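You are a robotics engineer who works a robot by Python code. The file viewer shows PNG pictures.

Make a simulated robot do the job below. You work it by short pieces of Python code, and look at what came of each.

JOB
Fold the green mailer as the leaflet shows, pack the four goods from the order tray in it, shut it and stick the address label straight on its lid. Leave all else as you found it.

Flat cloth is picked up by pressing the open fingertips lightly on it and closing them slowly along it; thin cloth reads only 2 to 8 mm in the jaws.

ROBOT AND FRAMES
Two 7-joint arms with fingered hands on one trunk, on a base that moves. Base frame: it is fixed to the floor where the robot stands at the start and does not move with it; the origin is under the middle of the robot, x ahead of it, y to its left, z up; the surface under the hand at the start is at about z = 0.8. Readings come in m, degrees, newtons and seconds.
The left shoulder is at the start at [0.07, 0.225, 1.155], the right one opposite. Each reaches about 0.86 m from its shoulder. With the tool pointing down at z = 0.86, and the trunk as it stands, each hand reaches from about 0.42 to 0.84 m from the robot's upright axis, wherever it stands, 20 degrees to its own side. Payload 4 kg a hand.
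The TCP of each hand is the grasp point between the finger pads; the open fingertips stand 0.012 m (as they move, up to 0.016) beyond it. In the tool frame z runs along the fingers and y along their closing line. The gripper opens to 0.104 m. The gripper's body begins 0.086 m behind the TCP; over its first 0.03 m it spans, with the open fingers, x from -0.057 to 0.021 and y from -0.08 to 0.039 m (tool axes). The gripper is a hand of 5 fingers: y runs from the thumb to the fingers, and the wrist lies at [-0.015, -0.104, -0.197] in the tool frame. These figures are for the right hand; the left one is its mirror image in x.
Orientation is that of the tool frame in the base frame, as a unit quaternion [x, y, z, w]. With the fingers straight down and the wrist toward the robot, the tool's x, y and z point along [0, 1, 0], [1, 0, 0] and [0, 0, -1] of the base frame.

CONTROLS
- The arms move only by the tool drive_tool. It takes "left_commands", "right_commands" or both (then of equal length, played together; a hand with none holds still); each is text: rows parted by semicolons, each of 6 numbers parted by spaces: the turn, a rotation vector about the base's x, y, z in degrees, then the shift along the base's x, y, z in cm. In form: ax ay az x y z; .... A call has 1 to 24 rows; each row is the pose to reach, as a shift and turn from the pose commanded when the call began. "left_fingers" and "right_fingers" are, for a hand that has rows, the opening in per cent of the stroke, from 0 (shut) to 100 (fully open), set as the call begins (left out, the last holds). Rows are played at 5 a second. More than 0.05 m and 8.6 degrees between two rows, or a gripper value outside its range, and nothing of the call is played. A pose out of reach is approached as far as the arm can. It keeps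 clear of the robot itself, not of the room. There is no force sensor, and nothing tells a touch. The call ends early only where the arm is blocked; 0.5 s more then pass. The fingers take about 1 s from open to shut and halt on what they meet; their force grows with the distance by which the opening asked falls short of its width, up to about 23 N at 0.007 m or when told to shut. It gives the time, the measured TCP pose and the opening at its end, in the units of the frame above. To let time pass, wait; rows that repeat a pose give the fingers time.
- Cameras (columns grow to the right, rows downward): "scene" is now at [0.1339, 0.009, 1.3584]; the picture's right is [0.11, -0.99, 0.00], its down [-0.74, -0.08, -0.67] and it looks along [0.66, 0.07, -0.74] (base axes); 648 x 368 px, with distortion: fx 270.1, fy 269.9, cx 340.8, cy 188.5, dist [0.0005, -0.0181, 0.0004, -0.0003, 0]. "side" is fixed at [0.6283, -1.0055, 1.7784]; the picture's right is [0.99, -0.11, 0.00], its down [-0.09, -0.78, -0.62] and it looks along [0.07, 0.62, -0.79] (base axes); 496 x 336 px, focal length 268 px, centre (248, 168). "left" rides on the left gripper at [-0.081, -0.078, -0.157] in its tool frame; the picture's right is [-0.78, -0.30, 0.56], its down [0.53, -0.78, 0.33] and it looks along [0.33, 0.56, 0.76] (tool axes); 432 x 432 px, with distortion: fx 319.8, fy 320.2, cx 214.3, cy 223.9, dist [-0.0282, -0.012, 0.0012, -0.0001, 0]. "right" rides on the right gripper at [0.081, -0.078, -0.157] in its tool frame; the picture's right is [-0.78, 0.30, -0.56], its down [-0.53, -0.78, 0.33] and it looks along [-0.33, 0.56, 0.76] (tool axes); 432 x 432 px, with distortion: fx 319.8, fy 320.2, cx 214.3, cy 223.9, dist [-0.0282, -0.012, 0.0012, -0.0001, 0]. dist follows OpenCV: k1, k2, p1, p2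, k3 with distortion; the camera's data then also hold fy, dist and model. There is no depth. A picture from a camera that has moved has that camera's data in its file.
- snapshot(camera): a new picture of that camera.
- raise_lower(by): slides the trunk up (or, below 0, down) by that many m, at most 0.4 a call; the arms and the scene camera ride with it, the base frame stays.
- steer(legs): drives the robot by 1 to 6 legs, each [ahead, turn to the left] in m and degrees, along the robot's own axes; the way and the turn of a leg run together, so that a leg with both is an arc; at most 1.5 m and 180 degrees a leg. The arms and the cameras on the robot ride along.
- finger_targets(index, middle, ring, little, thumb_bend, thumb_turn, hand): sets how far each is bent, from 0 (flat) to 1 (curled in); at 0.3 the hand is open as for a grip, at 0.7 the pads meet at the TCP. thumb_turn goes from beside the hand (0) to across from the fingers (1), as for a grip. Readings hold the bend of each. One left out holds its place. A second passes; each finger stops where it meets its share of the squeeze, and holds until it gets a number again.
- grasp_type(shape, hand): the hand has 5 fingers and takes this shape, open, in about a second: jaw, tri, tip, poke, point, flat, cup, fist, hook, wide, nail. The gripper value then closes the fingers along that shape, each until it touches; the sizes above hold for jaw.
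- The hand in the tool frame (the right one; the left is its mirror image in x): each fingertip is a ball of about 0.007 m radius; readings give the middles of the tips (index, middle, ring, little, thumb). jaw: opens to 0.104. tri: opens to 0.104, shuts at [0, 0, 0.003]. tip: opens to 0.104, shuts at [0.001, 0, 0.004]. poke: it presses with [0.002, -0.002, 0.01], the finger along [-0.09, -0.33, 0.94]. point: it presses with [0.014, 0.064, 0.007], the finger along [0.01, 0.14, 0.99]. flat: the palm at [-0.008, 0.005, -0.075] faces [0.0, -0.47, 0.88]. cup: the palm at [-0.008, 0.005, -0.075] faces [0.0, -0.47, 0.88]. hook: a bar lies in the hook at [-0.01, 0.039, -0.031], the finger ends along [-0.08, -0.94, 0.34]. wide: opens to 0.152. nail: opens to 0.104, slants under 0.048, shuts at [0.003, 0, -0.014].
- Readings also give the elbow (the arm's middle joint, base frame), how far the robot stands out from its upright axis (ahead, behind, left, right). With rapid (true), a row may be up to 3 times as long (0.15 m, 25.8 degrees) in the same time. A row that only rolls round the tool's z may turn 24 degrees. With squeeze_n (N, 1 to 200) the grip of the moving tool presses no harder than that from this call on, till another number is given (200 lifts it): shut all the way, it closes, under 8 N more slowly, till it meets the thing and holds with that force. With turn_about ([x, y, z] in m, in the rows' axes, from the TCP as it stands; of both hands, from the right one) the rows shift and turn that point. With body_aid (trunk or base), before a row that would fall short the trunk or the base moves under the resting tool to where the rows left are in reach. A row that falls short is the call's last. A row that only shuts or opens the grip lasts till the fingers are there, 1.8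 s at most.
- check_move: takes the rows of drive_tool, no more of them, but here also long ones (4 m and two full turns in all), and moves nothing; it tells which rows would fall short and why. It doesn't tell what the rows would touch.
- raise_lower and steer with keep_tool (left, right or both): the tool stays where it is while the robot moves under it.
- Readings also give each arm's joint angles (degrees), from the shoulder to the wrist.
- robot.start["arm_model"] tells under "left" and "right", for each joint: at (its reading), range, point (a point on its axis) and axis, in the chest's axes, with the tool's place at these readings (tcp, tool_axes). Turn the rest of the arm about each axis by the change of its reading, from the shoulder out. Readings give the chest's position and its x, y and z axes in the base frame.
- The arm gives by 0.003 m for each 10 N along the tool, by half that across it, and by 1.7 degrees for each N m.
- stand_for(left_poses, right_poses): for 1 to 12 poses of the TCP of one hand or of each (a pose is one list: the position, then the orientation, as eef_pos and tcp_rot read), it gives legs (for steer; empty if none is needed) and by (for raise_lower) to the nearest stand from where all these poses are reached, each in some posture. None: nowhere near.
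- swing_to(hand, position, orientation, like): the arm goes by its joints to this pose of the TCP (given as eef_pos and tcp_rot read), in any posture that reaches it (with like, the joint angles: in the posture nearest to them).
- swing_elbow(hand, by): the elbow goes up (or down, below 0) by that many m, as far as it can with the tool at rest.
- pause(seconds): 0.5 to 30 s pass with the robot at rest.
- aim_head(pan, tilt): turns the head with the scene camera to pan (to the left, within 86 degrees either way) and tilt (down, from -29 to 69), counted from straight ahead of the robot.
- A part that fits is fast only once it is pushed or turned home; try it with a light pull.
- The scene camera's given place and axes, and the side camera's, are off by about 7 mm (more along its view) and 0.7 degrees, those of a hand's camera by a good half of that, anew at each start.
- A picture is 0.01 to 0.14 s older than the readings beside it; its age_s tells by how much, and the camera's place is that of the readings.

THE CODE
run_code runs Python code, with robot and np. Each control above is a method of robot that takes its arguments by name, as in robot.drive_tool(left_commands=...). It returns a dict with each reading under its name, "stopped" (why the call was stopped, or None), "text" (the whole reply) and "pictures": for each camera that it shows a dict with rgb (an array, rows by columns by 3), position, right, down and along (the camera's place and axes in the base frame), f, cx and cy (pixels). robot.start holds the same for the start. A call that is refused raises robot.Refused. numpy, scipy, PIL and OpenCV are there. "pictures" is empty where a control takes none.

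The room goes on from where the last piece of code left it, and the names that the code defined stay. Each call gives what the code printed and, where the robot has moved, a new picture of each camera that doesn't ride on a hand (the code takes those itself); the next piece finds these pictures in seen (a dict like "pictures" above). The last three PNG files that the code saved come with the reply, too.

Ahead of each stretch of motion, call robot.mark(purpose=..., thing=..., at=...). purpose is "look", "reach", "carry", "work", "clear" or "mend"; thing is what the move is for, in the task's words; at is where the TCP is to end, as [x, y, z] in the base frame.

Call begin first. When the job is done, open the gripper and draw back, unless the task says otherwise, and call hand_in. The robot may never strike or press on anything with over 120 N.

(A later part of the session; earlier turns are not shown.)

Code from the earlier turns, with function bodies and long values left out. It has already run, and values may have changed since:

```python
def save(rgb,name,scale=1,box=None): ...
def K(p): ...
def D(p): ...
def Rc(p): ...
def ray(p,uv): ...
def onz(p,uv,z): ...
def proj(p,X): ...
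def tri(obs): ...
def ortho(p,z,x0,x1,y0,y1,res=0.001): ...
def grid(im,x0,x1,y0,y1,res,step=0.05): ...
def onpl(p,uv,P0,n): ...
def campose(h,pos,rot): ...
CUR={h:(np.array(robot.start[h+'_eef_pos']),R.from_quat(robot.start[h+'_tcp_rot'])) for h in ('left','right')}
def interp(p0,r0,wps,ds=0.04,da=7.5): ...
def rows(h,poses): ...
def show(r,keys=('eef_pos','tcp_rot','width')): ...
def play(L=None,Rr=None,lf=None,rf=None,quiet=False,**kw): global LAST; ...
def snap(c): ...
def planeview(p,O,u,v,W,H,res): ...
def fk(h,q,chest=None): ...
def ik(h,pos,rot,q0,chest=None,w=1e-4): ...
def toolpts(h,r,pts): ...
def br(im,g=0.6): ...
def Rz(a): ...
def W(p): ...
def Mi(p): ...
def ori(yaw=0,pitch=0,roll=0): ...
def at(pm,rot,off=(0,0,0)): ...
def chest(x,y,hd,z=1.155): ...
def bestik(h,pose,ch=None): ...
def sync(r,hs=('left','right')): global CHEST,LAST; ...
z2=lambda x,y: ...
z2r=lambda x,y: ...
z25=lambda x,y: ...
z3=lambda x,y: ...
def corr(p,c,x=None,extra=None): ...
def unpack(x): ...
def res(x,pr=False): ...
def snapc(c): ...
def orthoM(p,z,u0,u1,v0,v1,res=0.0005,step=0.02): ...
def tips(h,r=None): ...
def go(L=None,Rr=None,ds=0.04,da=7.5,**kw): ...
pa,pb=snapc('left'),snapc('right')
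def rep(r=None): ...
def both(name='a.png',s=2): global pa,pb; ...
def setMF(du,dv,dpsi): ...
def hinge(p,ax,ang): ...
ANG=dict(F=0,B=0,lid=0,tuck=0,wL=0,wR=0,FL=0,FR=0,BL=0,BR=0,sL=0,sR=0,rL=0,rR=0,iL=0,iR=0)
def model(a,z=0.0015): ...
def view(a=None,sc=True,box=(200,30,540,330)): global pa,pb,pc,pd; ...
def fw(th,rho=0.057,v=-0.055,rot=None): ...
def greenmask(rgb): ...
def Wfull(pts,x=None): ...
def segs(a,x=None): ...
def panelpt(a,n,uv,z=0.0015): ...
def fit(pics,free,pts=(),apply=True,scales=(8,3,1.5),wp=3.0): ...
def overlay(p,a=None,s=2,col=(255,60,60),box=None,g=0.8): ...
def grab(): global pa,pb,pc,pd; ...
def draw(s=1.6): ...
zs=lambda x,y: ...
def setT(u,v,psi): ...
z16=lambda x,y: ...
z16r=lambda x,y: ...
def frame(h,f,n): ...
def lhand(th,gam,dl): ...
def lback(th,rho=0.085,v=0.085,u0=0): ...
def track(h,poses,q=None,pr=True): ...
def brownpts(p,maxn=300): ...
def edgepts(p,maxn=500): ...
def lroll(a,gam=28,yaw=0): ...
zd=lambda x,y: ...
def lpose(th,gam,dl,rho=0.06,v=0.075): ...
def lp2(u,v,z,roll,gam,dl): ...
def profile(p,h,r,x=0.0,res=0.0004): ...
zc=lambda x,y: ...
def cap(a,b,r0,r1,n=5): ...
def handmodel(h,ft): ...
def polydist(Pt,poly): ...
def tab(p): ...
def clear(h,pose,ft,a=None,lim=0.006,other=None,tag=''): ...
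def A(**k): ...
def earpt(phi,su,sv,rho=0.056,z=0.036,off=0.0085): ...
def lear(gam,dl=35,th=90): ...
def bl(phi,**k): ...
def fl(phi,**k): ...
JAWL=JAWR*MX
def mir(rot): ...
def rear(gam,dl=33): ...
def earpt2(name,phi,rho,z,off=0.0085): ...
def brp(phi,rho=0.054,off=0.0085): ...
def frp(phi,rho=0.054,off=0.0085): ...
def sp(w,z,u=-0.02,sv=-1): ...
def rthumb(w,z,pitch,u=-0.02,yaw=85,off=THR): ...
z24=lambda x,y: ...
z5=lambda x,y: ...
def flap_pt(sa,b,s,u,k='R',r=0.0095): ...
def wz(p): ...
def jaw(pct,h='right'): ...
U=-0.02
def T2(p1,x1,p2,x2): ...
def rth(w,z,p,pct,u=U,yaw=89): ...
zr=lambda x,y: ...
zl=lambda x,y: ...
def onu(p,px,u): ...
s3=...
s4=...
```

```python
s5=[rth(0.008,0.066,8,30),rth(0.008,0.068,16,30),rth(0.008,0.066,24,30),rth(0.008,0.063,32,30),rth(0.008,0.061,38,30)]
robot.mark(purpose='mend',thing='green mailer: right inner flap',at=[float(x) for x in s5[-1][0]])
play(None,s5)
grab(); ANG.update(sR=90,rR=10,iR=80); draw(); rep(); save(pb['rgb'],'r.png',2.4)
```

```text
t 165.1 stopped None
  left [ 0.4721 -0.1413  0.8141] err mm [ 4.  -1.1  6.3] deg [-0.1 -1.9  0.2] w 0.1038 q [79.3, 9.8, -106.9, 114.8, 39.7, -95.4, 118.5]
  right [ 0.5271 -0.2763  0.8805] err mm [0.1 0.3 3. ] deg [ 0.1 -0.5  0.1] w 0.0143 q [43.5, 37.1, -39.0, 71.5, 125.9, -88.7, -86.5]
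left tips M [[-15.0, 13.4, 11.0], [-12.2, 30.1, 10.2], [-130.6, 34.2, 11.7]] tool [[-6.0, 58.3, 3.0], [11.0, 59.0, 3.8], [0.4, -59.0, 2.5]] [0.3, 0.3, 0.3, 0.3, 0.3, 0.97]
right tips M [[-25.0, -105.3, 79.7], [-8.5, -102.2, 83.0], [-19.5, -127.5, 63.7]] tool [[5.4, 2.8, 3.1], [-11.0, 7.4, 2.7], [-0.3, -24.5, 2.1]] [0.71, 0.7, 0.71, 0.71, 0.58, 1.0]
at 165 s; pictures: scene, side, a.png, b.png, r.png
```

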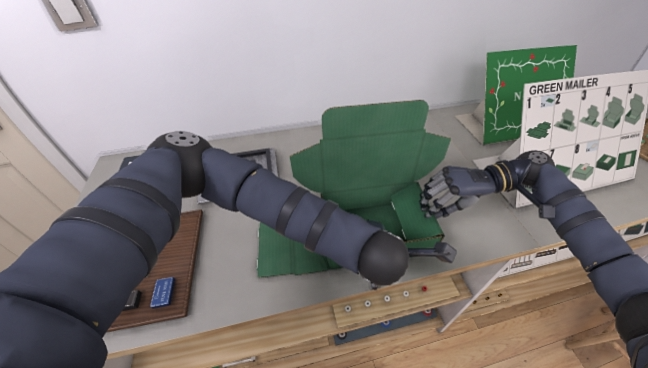

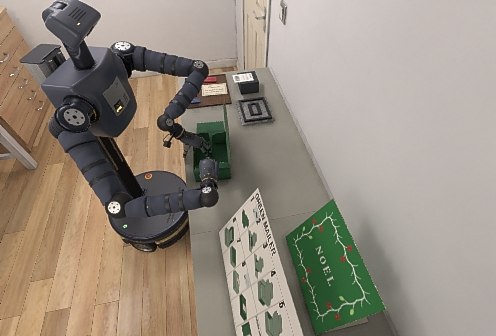

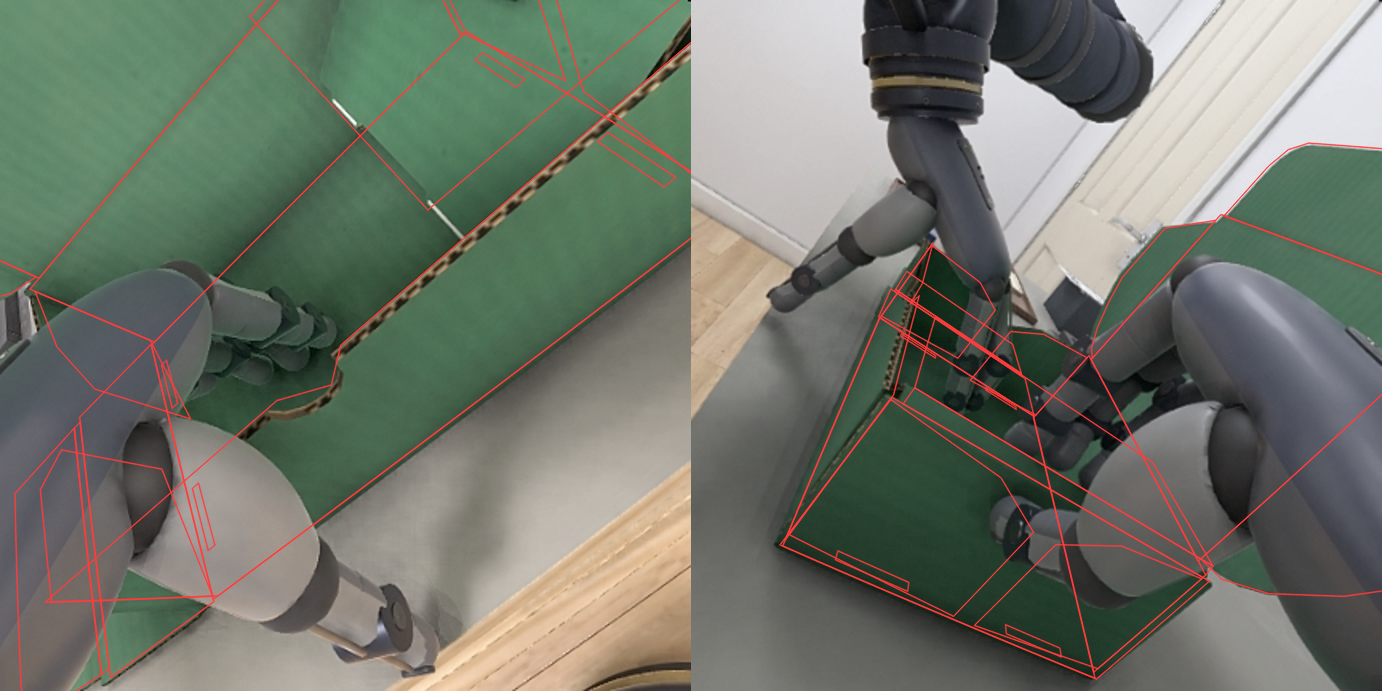

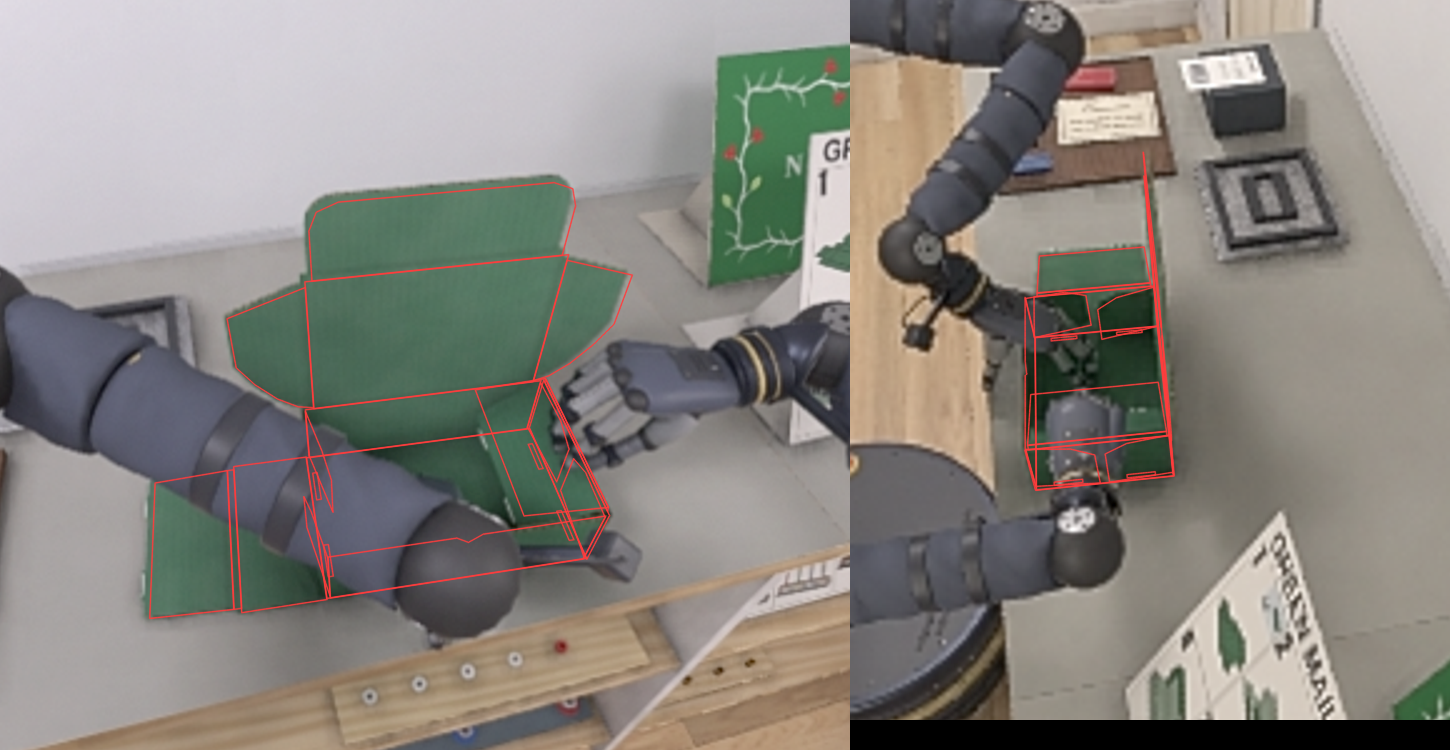

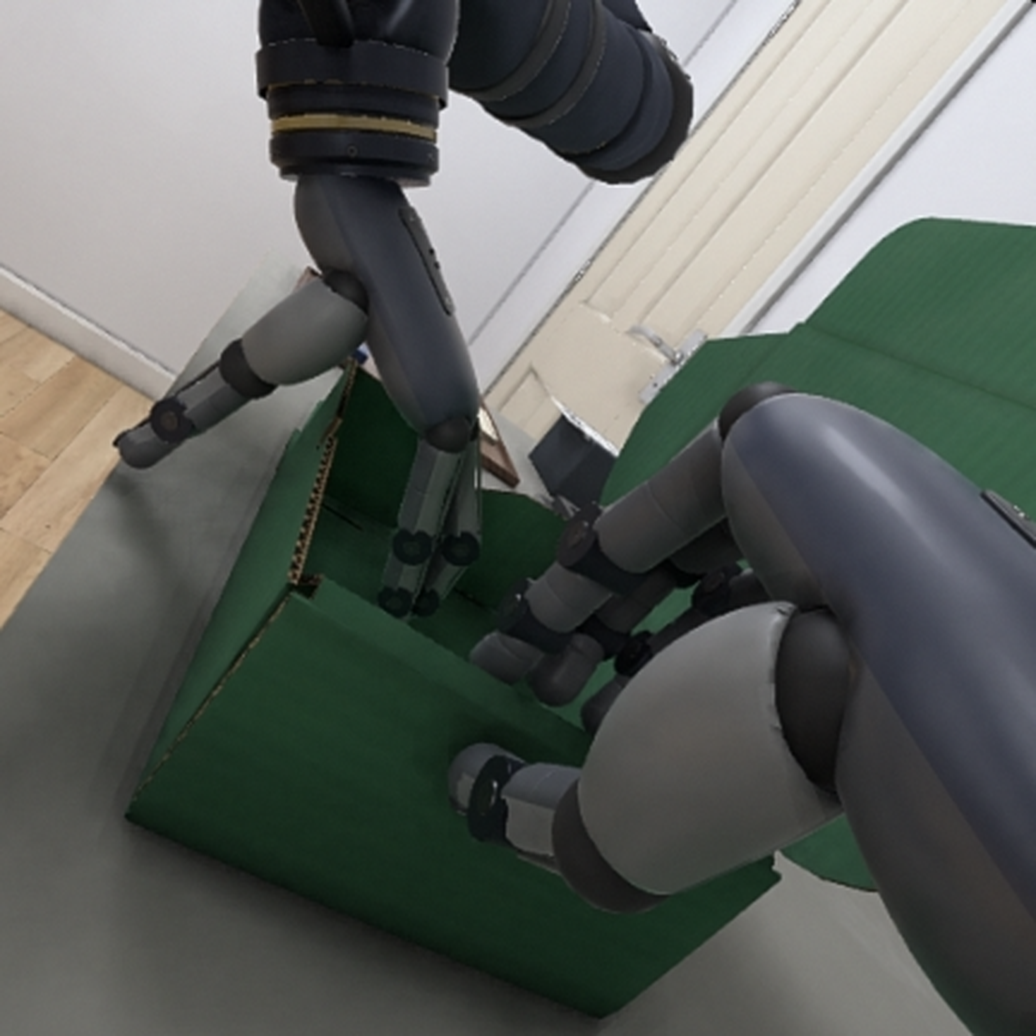

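```python
r=robot.snapshot(camera='right'); print(r['text'][:1500]); print([k for k in r if k.startswith('right')])
save(pa['rgb'],'l.png',2.4)
```

```text
taken
[]
at 165 s; pictures: l.png
```

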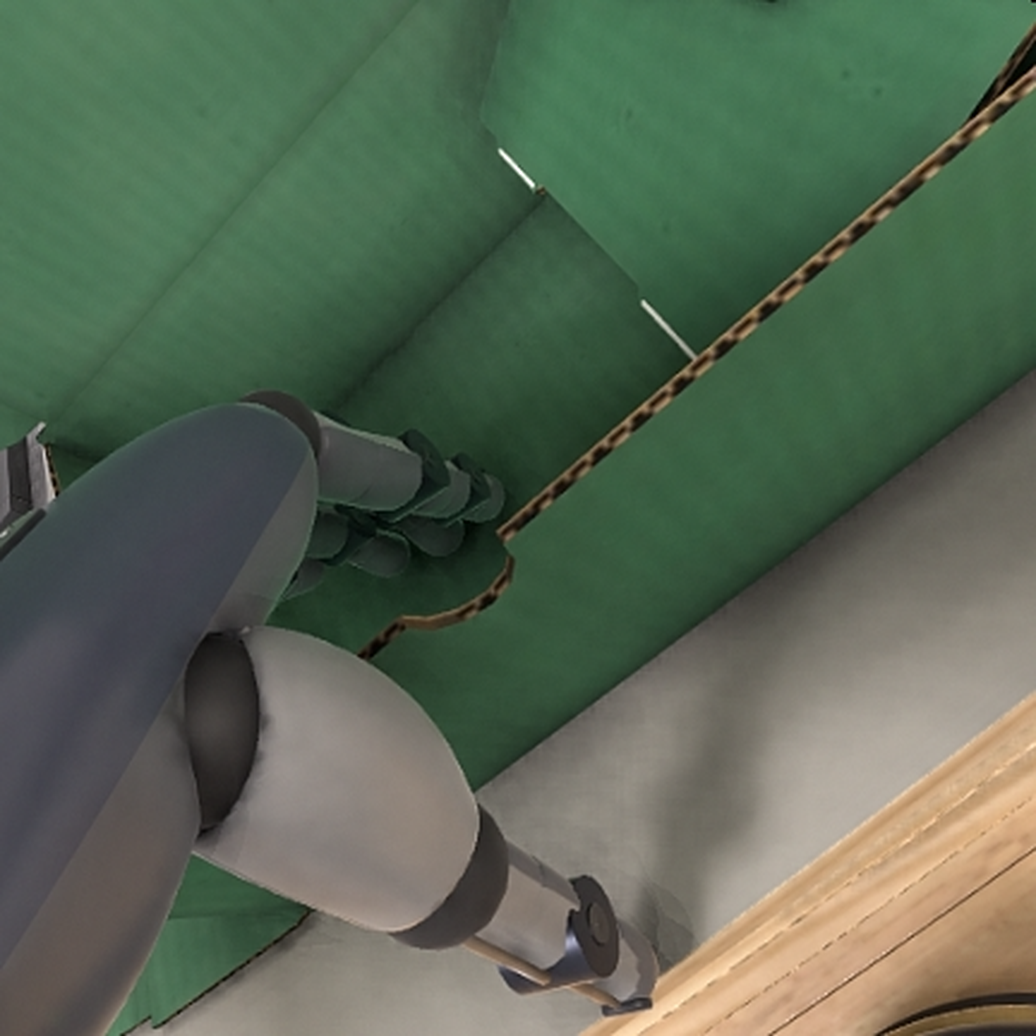

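```python
s6=[rth(0.008,0.060,31,30),rth(0.008,0.059,24,30),rth(0.008,0.058,17,30),rth(0.008,0.056,10,30)]
robot.mark(purpose='work',thing='green mailer: right inner flap',at=[float(x) for x in s6[-1][0]])
LAST=robot.finger_targets(index=0.58,middle=0.58,ring=0.58,little=0.58,hand='right'); rep(); print(LAST['right_eef_pos'] if 'right_eef_pos' in LAST else '')
grab(); ANG.update(sR=90,rR=20,iR=80); draw()
```

```text
left tips M [[-15.1, 13.4, 10.6], [-12.2, 29.7, 10.9], [-130.7, 34.2, 11.3]] tool [[-6.0, 58.3, 3.0], [10.6, 59.1, 2.7], [0.4, -59.0, 2.5]] [0.3, 0.3, 0.3, 0.3, 0.3, 0.97]
right tips M [[-27.0, -86.5, 86.1], [-8.9, -85.7, 88.2], [-20.3, -126.1, 57.2]] tool [[7.3, 21.7, 4.8], [-10.8, 23.8, 3.9], [0.1, -27.2, 3.5]] [0.57, 0.58, 0.59, 0.57, 0.55, 1.0]
[0.5267, -0.2735, 0.8766]
at 166 s; pictures: scene, side, a.png, b.png
```

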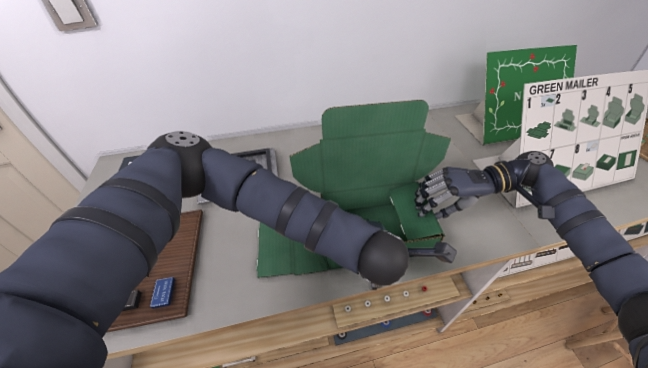

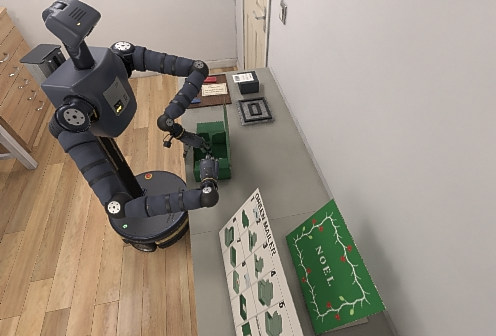

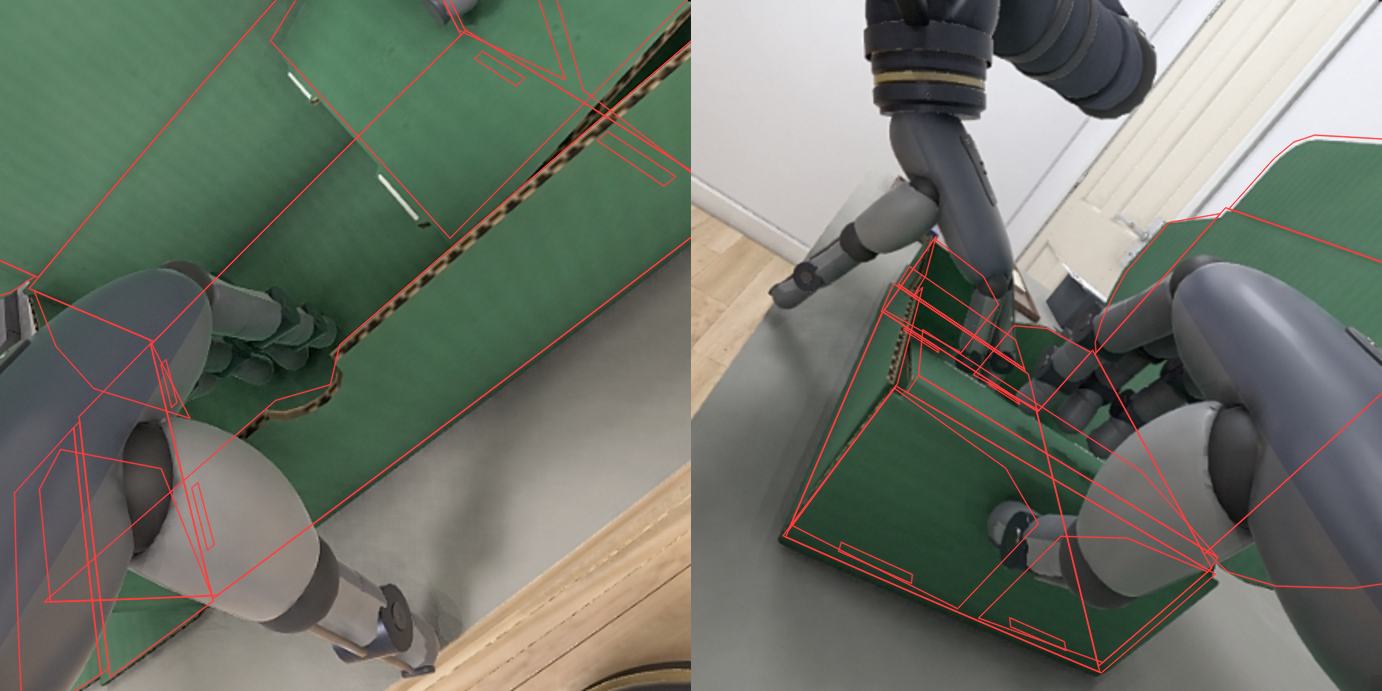

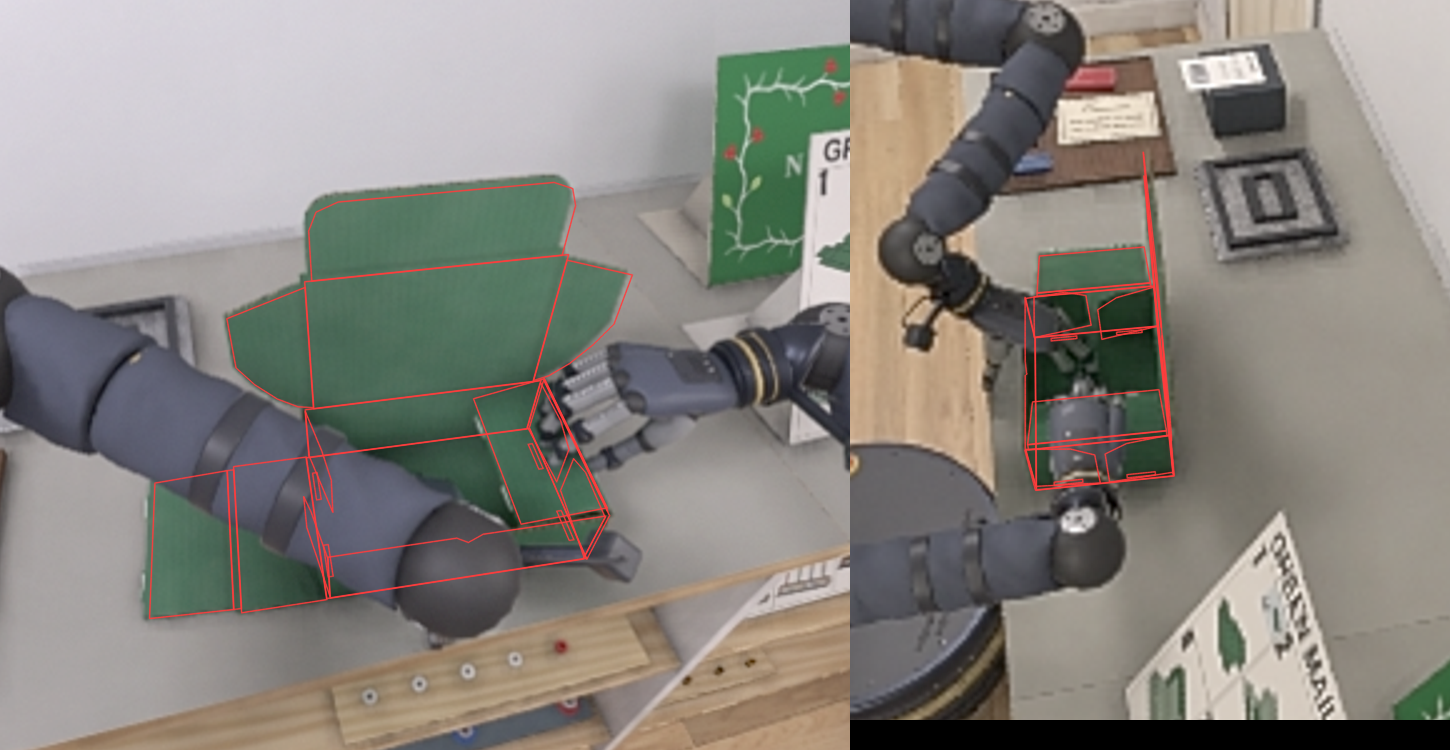

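```python
play(None,s6)
grab(); ANG.update(sR=90,rR=30,iR=95); draw(); rep()
```

```text
t 168.4 stopped None
  left [ 0.4717 -0.1414  0.8139] err mm [ 3.6 -1.2  6.1] deg [-0.1 -1.9  0.2] w 0.1039 q [79.3, 9.8, -106.9, 114.8, 39.7, -95.5, 118.6]
  right [ 0.5273 -0.27    0.861 ] err mm [ 0.3  0.8 -1.7] deg [0.2 0.1 0.2] w 0.0365 q [52.1, 39.8, -50.6, 85.4, 105.0, -82.9, -70.5]
left tips M [[-15.4, 13.3, 10.8], [-12.9, 29.7, 9.7], [-131.0, 34.1, 11.5]] tool [[-6.0, 58.3, 3.0], [10.6, 58.7, 4.1], [0.4, -59.0, 2.5]] [0.3, 0.3, 0.3, 0.3, 0.3, 0.97]
right tips M [[-26.9, -79.1, 61.6], [-8.2, -79.3, 61.4], [-19.8, -129.4, 52.7]] tool [[7.9, 23.7, 3.7], [-10.8, 23.8, 3.9], [0.1, -27.2, 3.5]] [0.56, 0.57, 0.59, 0.57, 0.55, 1.0]
at 168 s; pictures: scene, side, a.png, b.png
```

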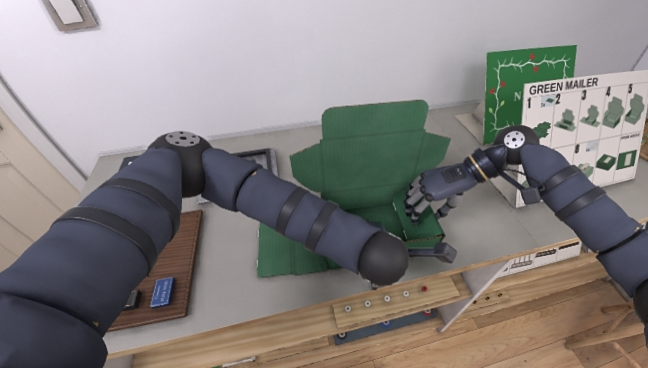

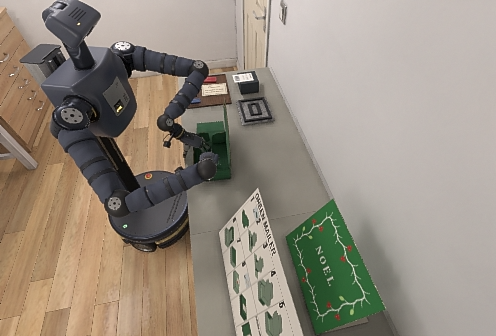

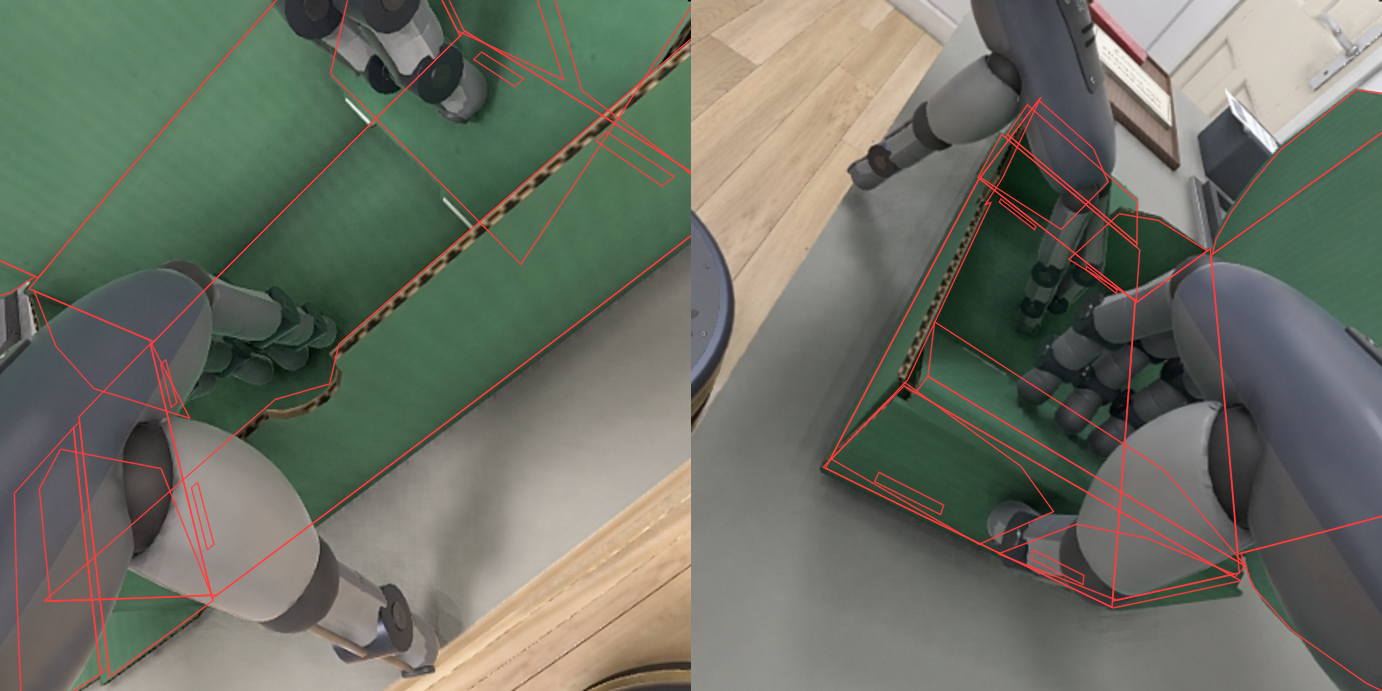

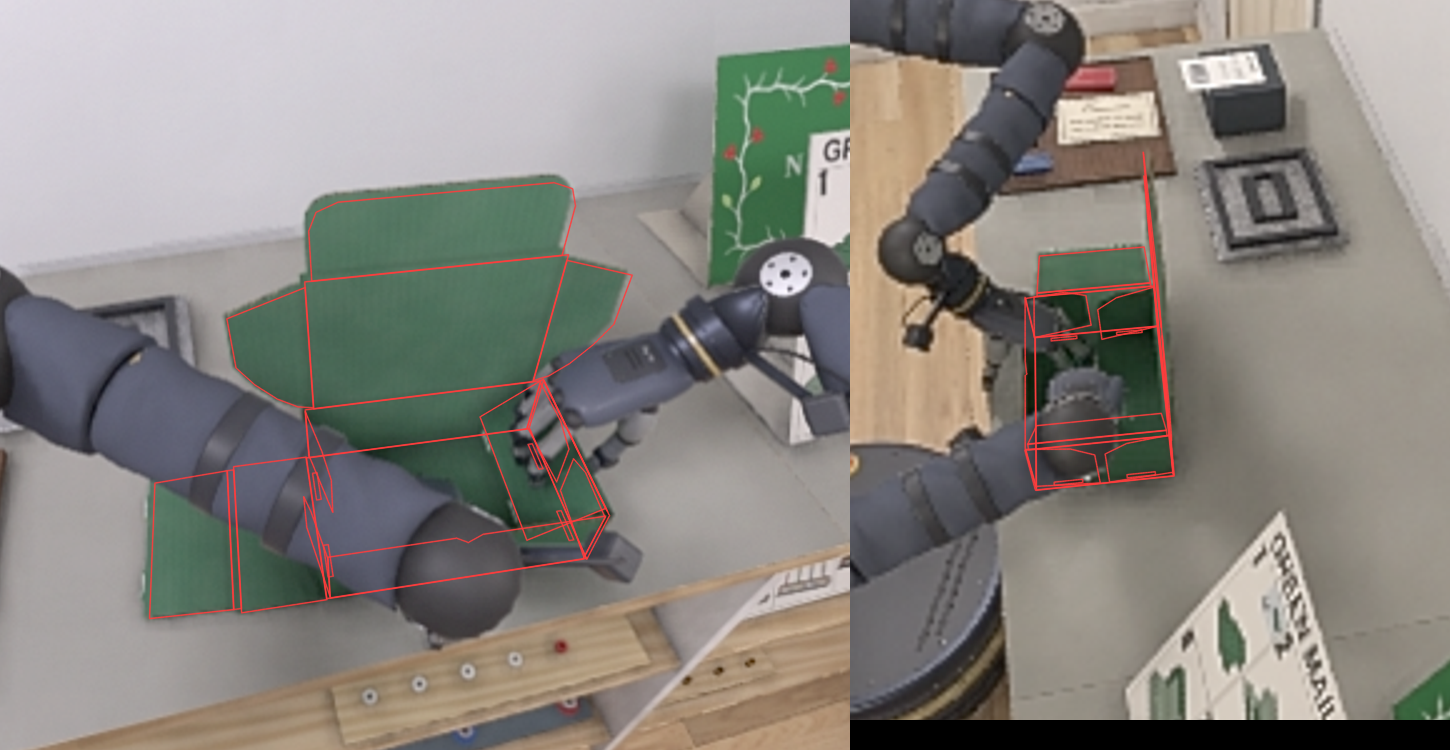

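```python
THX=np.array([0.0,-0.0265,0.0035])
s7=[at(sp(0.0085,z,U),ori(89,p),THX) for z,p in((0.051,4),(0.046,-1))]
play(None,s7)
LAST=robot.finger_targets(index=0.8,middle=0.8,ring=0.8,little=0.8,hand='right')
grab(); ANG.update(sR=90,rR=90,iR=90); draw(); rep(); save(pb['rgb'],'r.png',4,(50,170,380,432)); print(LAST['right_eef_pos'],CUR['right'][0])
```

```text
t 169.3 stopped None
  left [ 0.4716 -0.1412  0.8139] err mm [ 3.5 -1.   6.1] deg [-0.1 -1.9  0.2] w 0.1038 q [79.3, 9.7, -106.9, 114.8, 39.8, -95.6, 118.6]
  right [ 0.5262 -0.2656  0.848 ] err mm [-0.8  1.6 -1. ] deg [0.1 0.  0.3] w 0.0336 q [55.1, 38.4, -55.7, 89.3, 95.1, -83.0, -63.4]
left tips M [[-15.6, 13.9, 11.2], [-13.1, 30.3, 10.1], [-131.2, 34.7, 12.1]] tool [[-6.0, 58.3, 3.0], [10.6, 58.7, 4.1], [0.4, -59.0, 2.5]] [0.3, 0.3, 0.3, 0.3, 0.3, 0.97]
right tips M [[-27.1, -82.6, 41.5], [-10.7, -99.8, 56.0], [-20.7, -125.4, 43.4]] tool [[7.0, 15.0, 5.0], [-9.5, -2.2, -9.3], [0.2, -27.7, 3.7]] [0.63, 0.76, 0.75, 0.76, 0.55, 1.0]
[0.5263, -0.2644, 0.8467] [ 0.527  -0.2672  0.849 ]
at 171 s; pictures: scene, side, a.png, b.png, r.png
```

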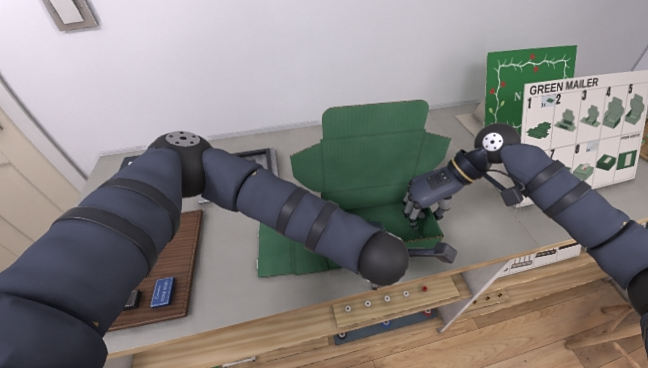

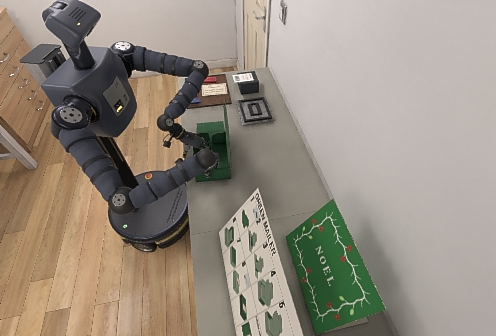

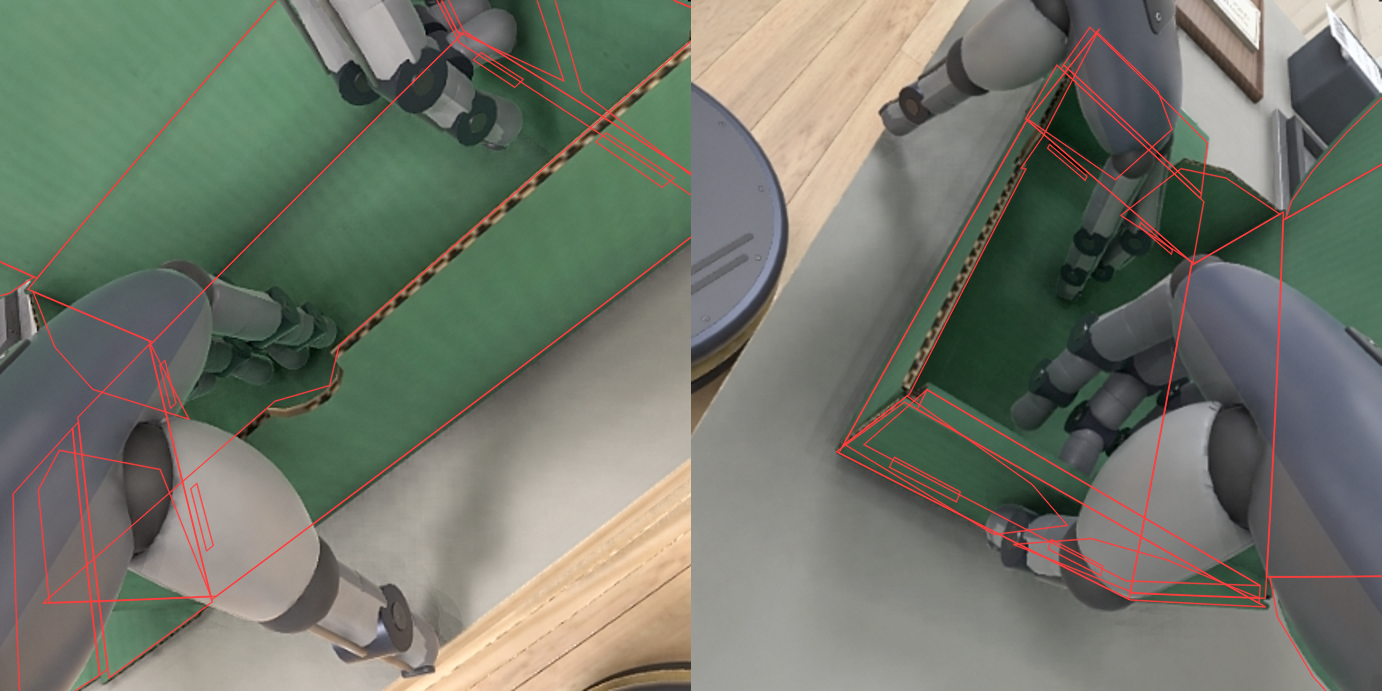

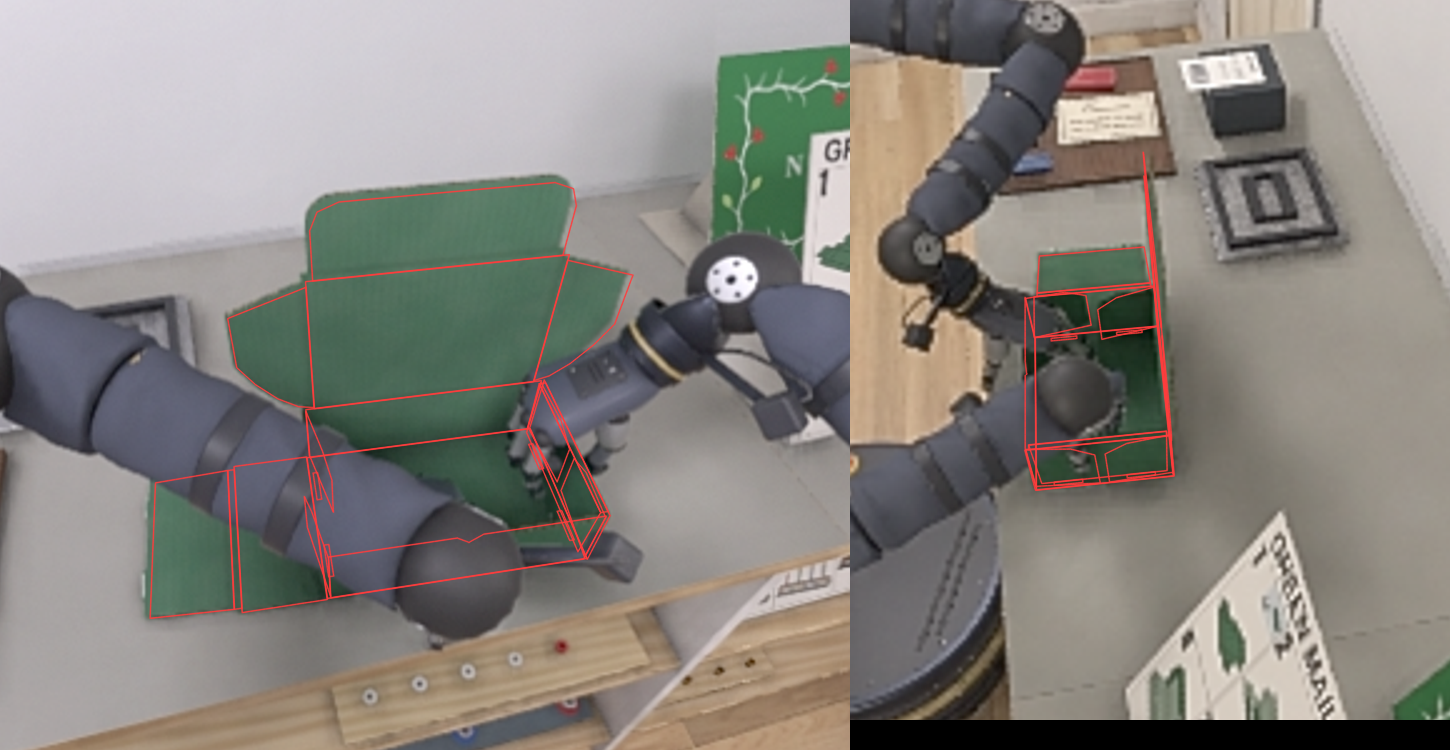

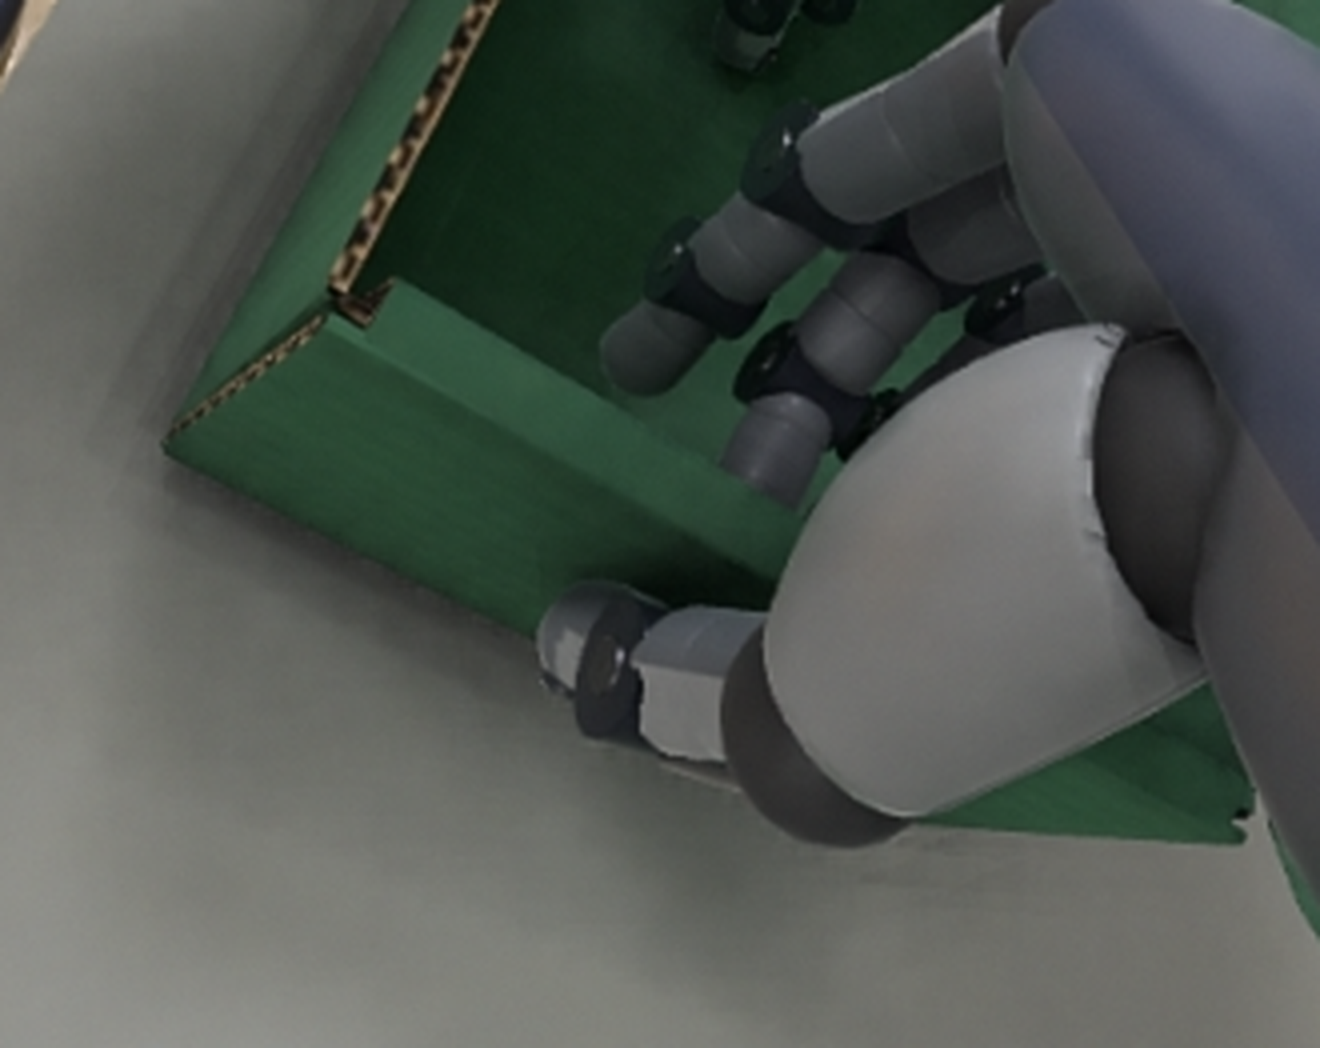

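```python
save(pa['rgb'],'l.png',6,(240,0,432,150)); save(br(pa['rgb'],0.7) if False else overlay(pa,s=6,box=(240,0,432,150)),'l2.png'); print(np.round(tips('right')*1000,1))
```

```text
[[ -27.1  -82.6   41.5]
 [ -10.7  -99.8   56. ]
 [   6.9 -101.3   55.5]
 [  16.8  -99.6   65.1]
 [ -20.7 -125.4   43.4]]
at 171 s; pictures: l.png, l2.png
```

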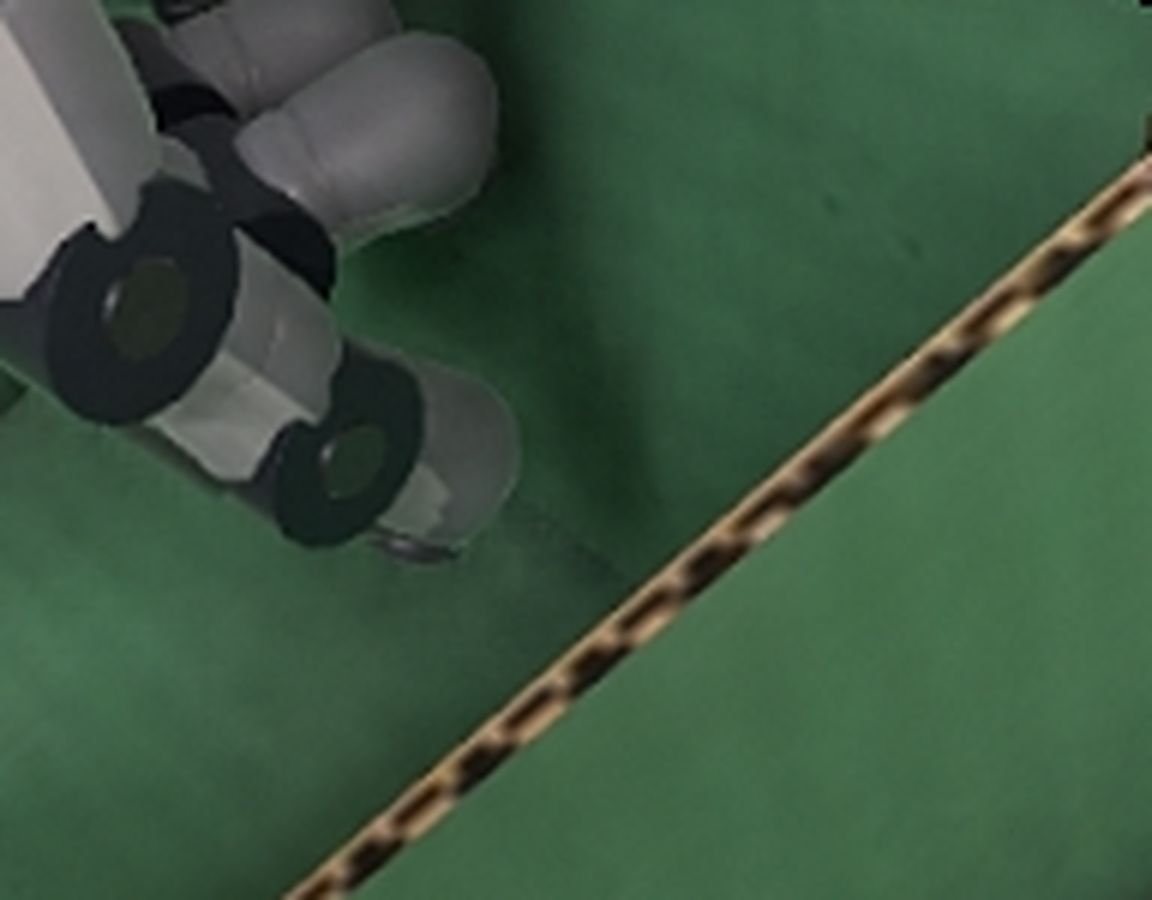

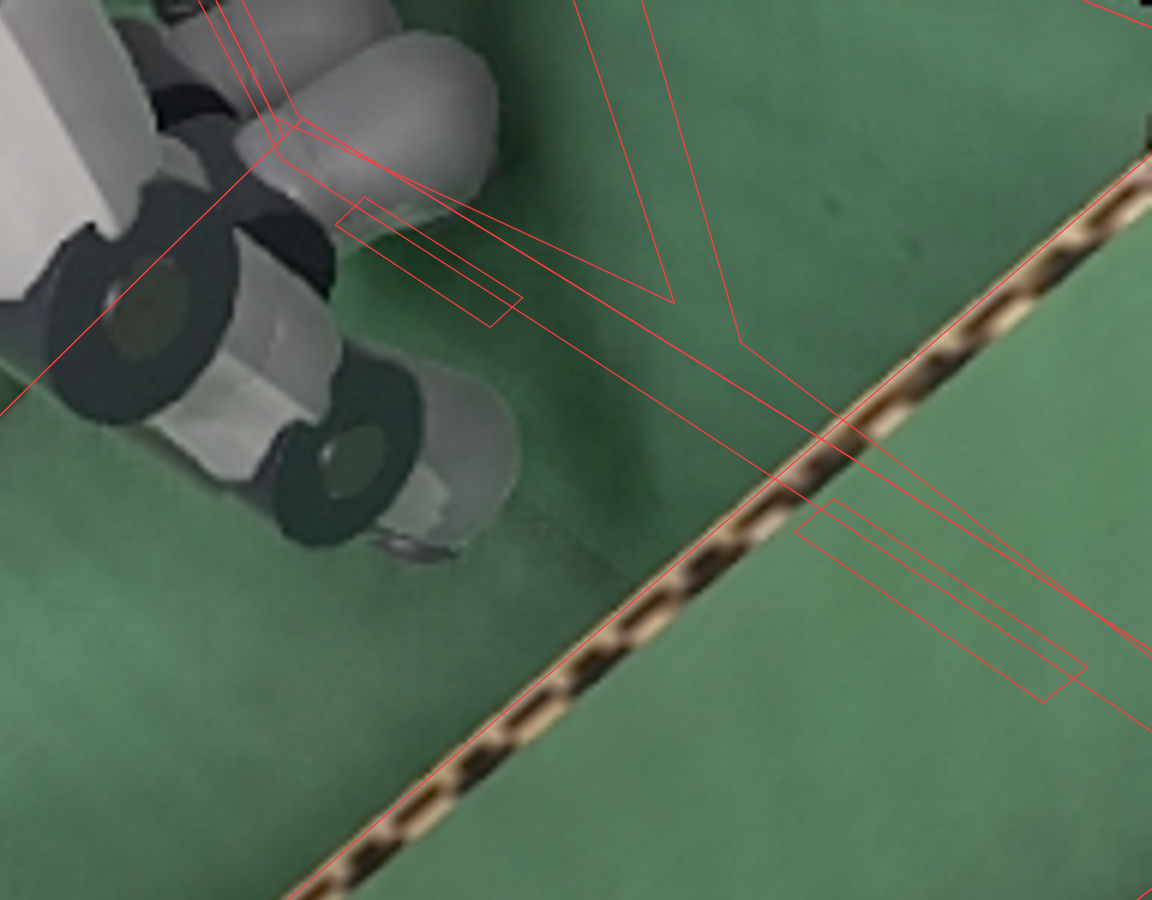

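```python
for z in (0.036,0.03,0.024):
    P=at(sp(-0.003,z,U),ori(90,0))
    clear('right',P,jaw(8),A(sR=90,rR=90,iR=90),other=(CUR['left'],JAWL),tag=str(z))
print(np.round(Mi(CUR['right'][0])*1000,1))
track('right',[P])
```

```text
0.036 FR/th 2; FR/thT -1; sR/idxT 6; sR/midT 6; sR/th 3; sR/thT -0; iR/idx 1; iR/idxT -1; iR/mid 5; iR/midT -1; iR/ring 6; iR/ringT 0; iR/lit 5; iR/litT 2
0.03 FR/th 2; FR/thT -1; sR/idxT 6; sR/midT 6; sR/th 3; sR/thT -0; iR/idx 1; iR/idxT -1; iR/mid 5; iR/midT -1; iR/ring 6; iR/ringT 0; iR/lit 5; iR/litT 2
0.024 FR/th 2; FR/thT -1; sR/idxT 6; sR/midT 6; sR/th 3; sR/thT -0; iR/idx 1; iR/idxT -1; iR/mid 5; iR/midT -1; iR/ring 6; iR/ringT 0; iR/lit 5; iR/litT 2
[ -19.5 -100.4   49. ]
[ 53  39 -56  85  96 -82 -70] e0.000 elbow [-0.3  -0.31  0.2 ] wrist [-0.005 -0.22   0.221]
at 171 s; pictures: none, as the robot has not moved
```

```python
s8=[at(sp(-0.014,0.042,U),ori(89.5,0)),at(sp(-0.009,0.035,U),ori(90,0)),at(sp(-0.004,0.03,U),ori(90,0)),at(sp(-0.003,0.029,U),ori(90,0)),at(sp(-0.003,0.029,U),ori(90,0))]
robot.mark(purpose='work',thing='green mailer: right inner flap tabs',at=[float(x) for x in s8[-1][0]])
play(None,s8,rf=0,squeeze_n=200)
grab(); draw(); rep(); save(overlay(pa,s=6,box=(240,0,432,150)),'l2.png'); print(np.round(tips('right')*1000,1))
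```

```text
t 172.0 stopped None
  left [ 0.4719 -0.1407  0.814 ] err mm [ 3.8 -0.5  6.2] deg [-0.1 -1.7  0.1] w 0.1032 q [79.3, 9.8, -106.8, 114.9, 39.8, -95.5, 118.5]
  right [ 0.5288 -0.2792  0.8303] err mm [1.9 3.1 1.3] deg [ 0.2 -0.5 -0.1] w 0.0086 q [54.2, 39.5, -56.6, 86.4, 97.0, -81.6, -68.9]
left tips M [[-15.2, 13.8, 10.7], [-11.7, 31.2, 10.4], [-130.8, 34.9, 11.8]] tool [[-6.0, 58.3, 3.0], [11.7, 59.6, 3.4], [0.4, -59.0, 2.5]] [0.3, 0.3, 0.3, 0.3, 0.3, 0.97]
right tips M [[-27.2, -104.8, 26.3], [-7.3, -104.5, 28.8], [-18.9, -122.8, 28.8]] tool [[9.2, 7.6, 4.0], [-10.7, 8.0, 1.6], [0.9, -10.4, 1.5]] [0.68, 0.7, 0.69, 0.7, 0.65, 1.0]
[[ -27.2 -104.8   26.3]
 [  -7.3 -104.5   28.8]
 [   8.9 -103.4   30.6]
 [  24.1 -103.1   44.1]
 [ -18.9 -122.8   28.8]]
at 172 s; pictures: scene, side, a.png, b.png, l2.png
```

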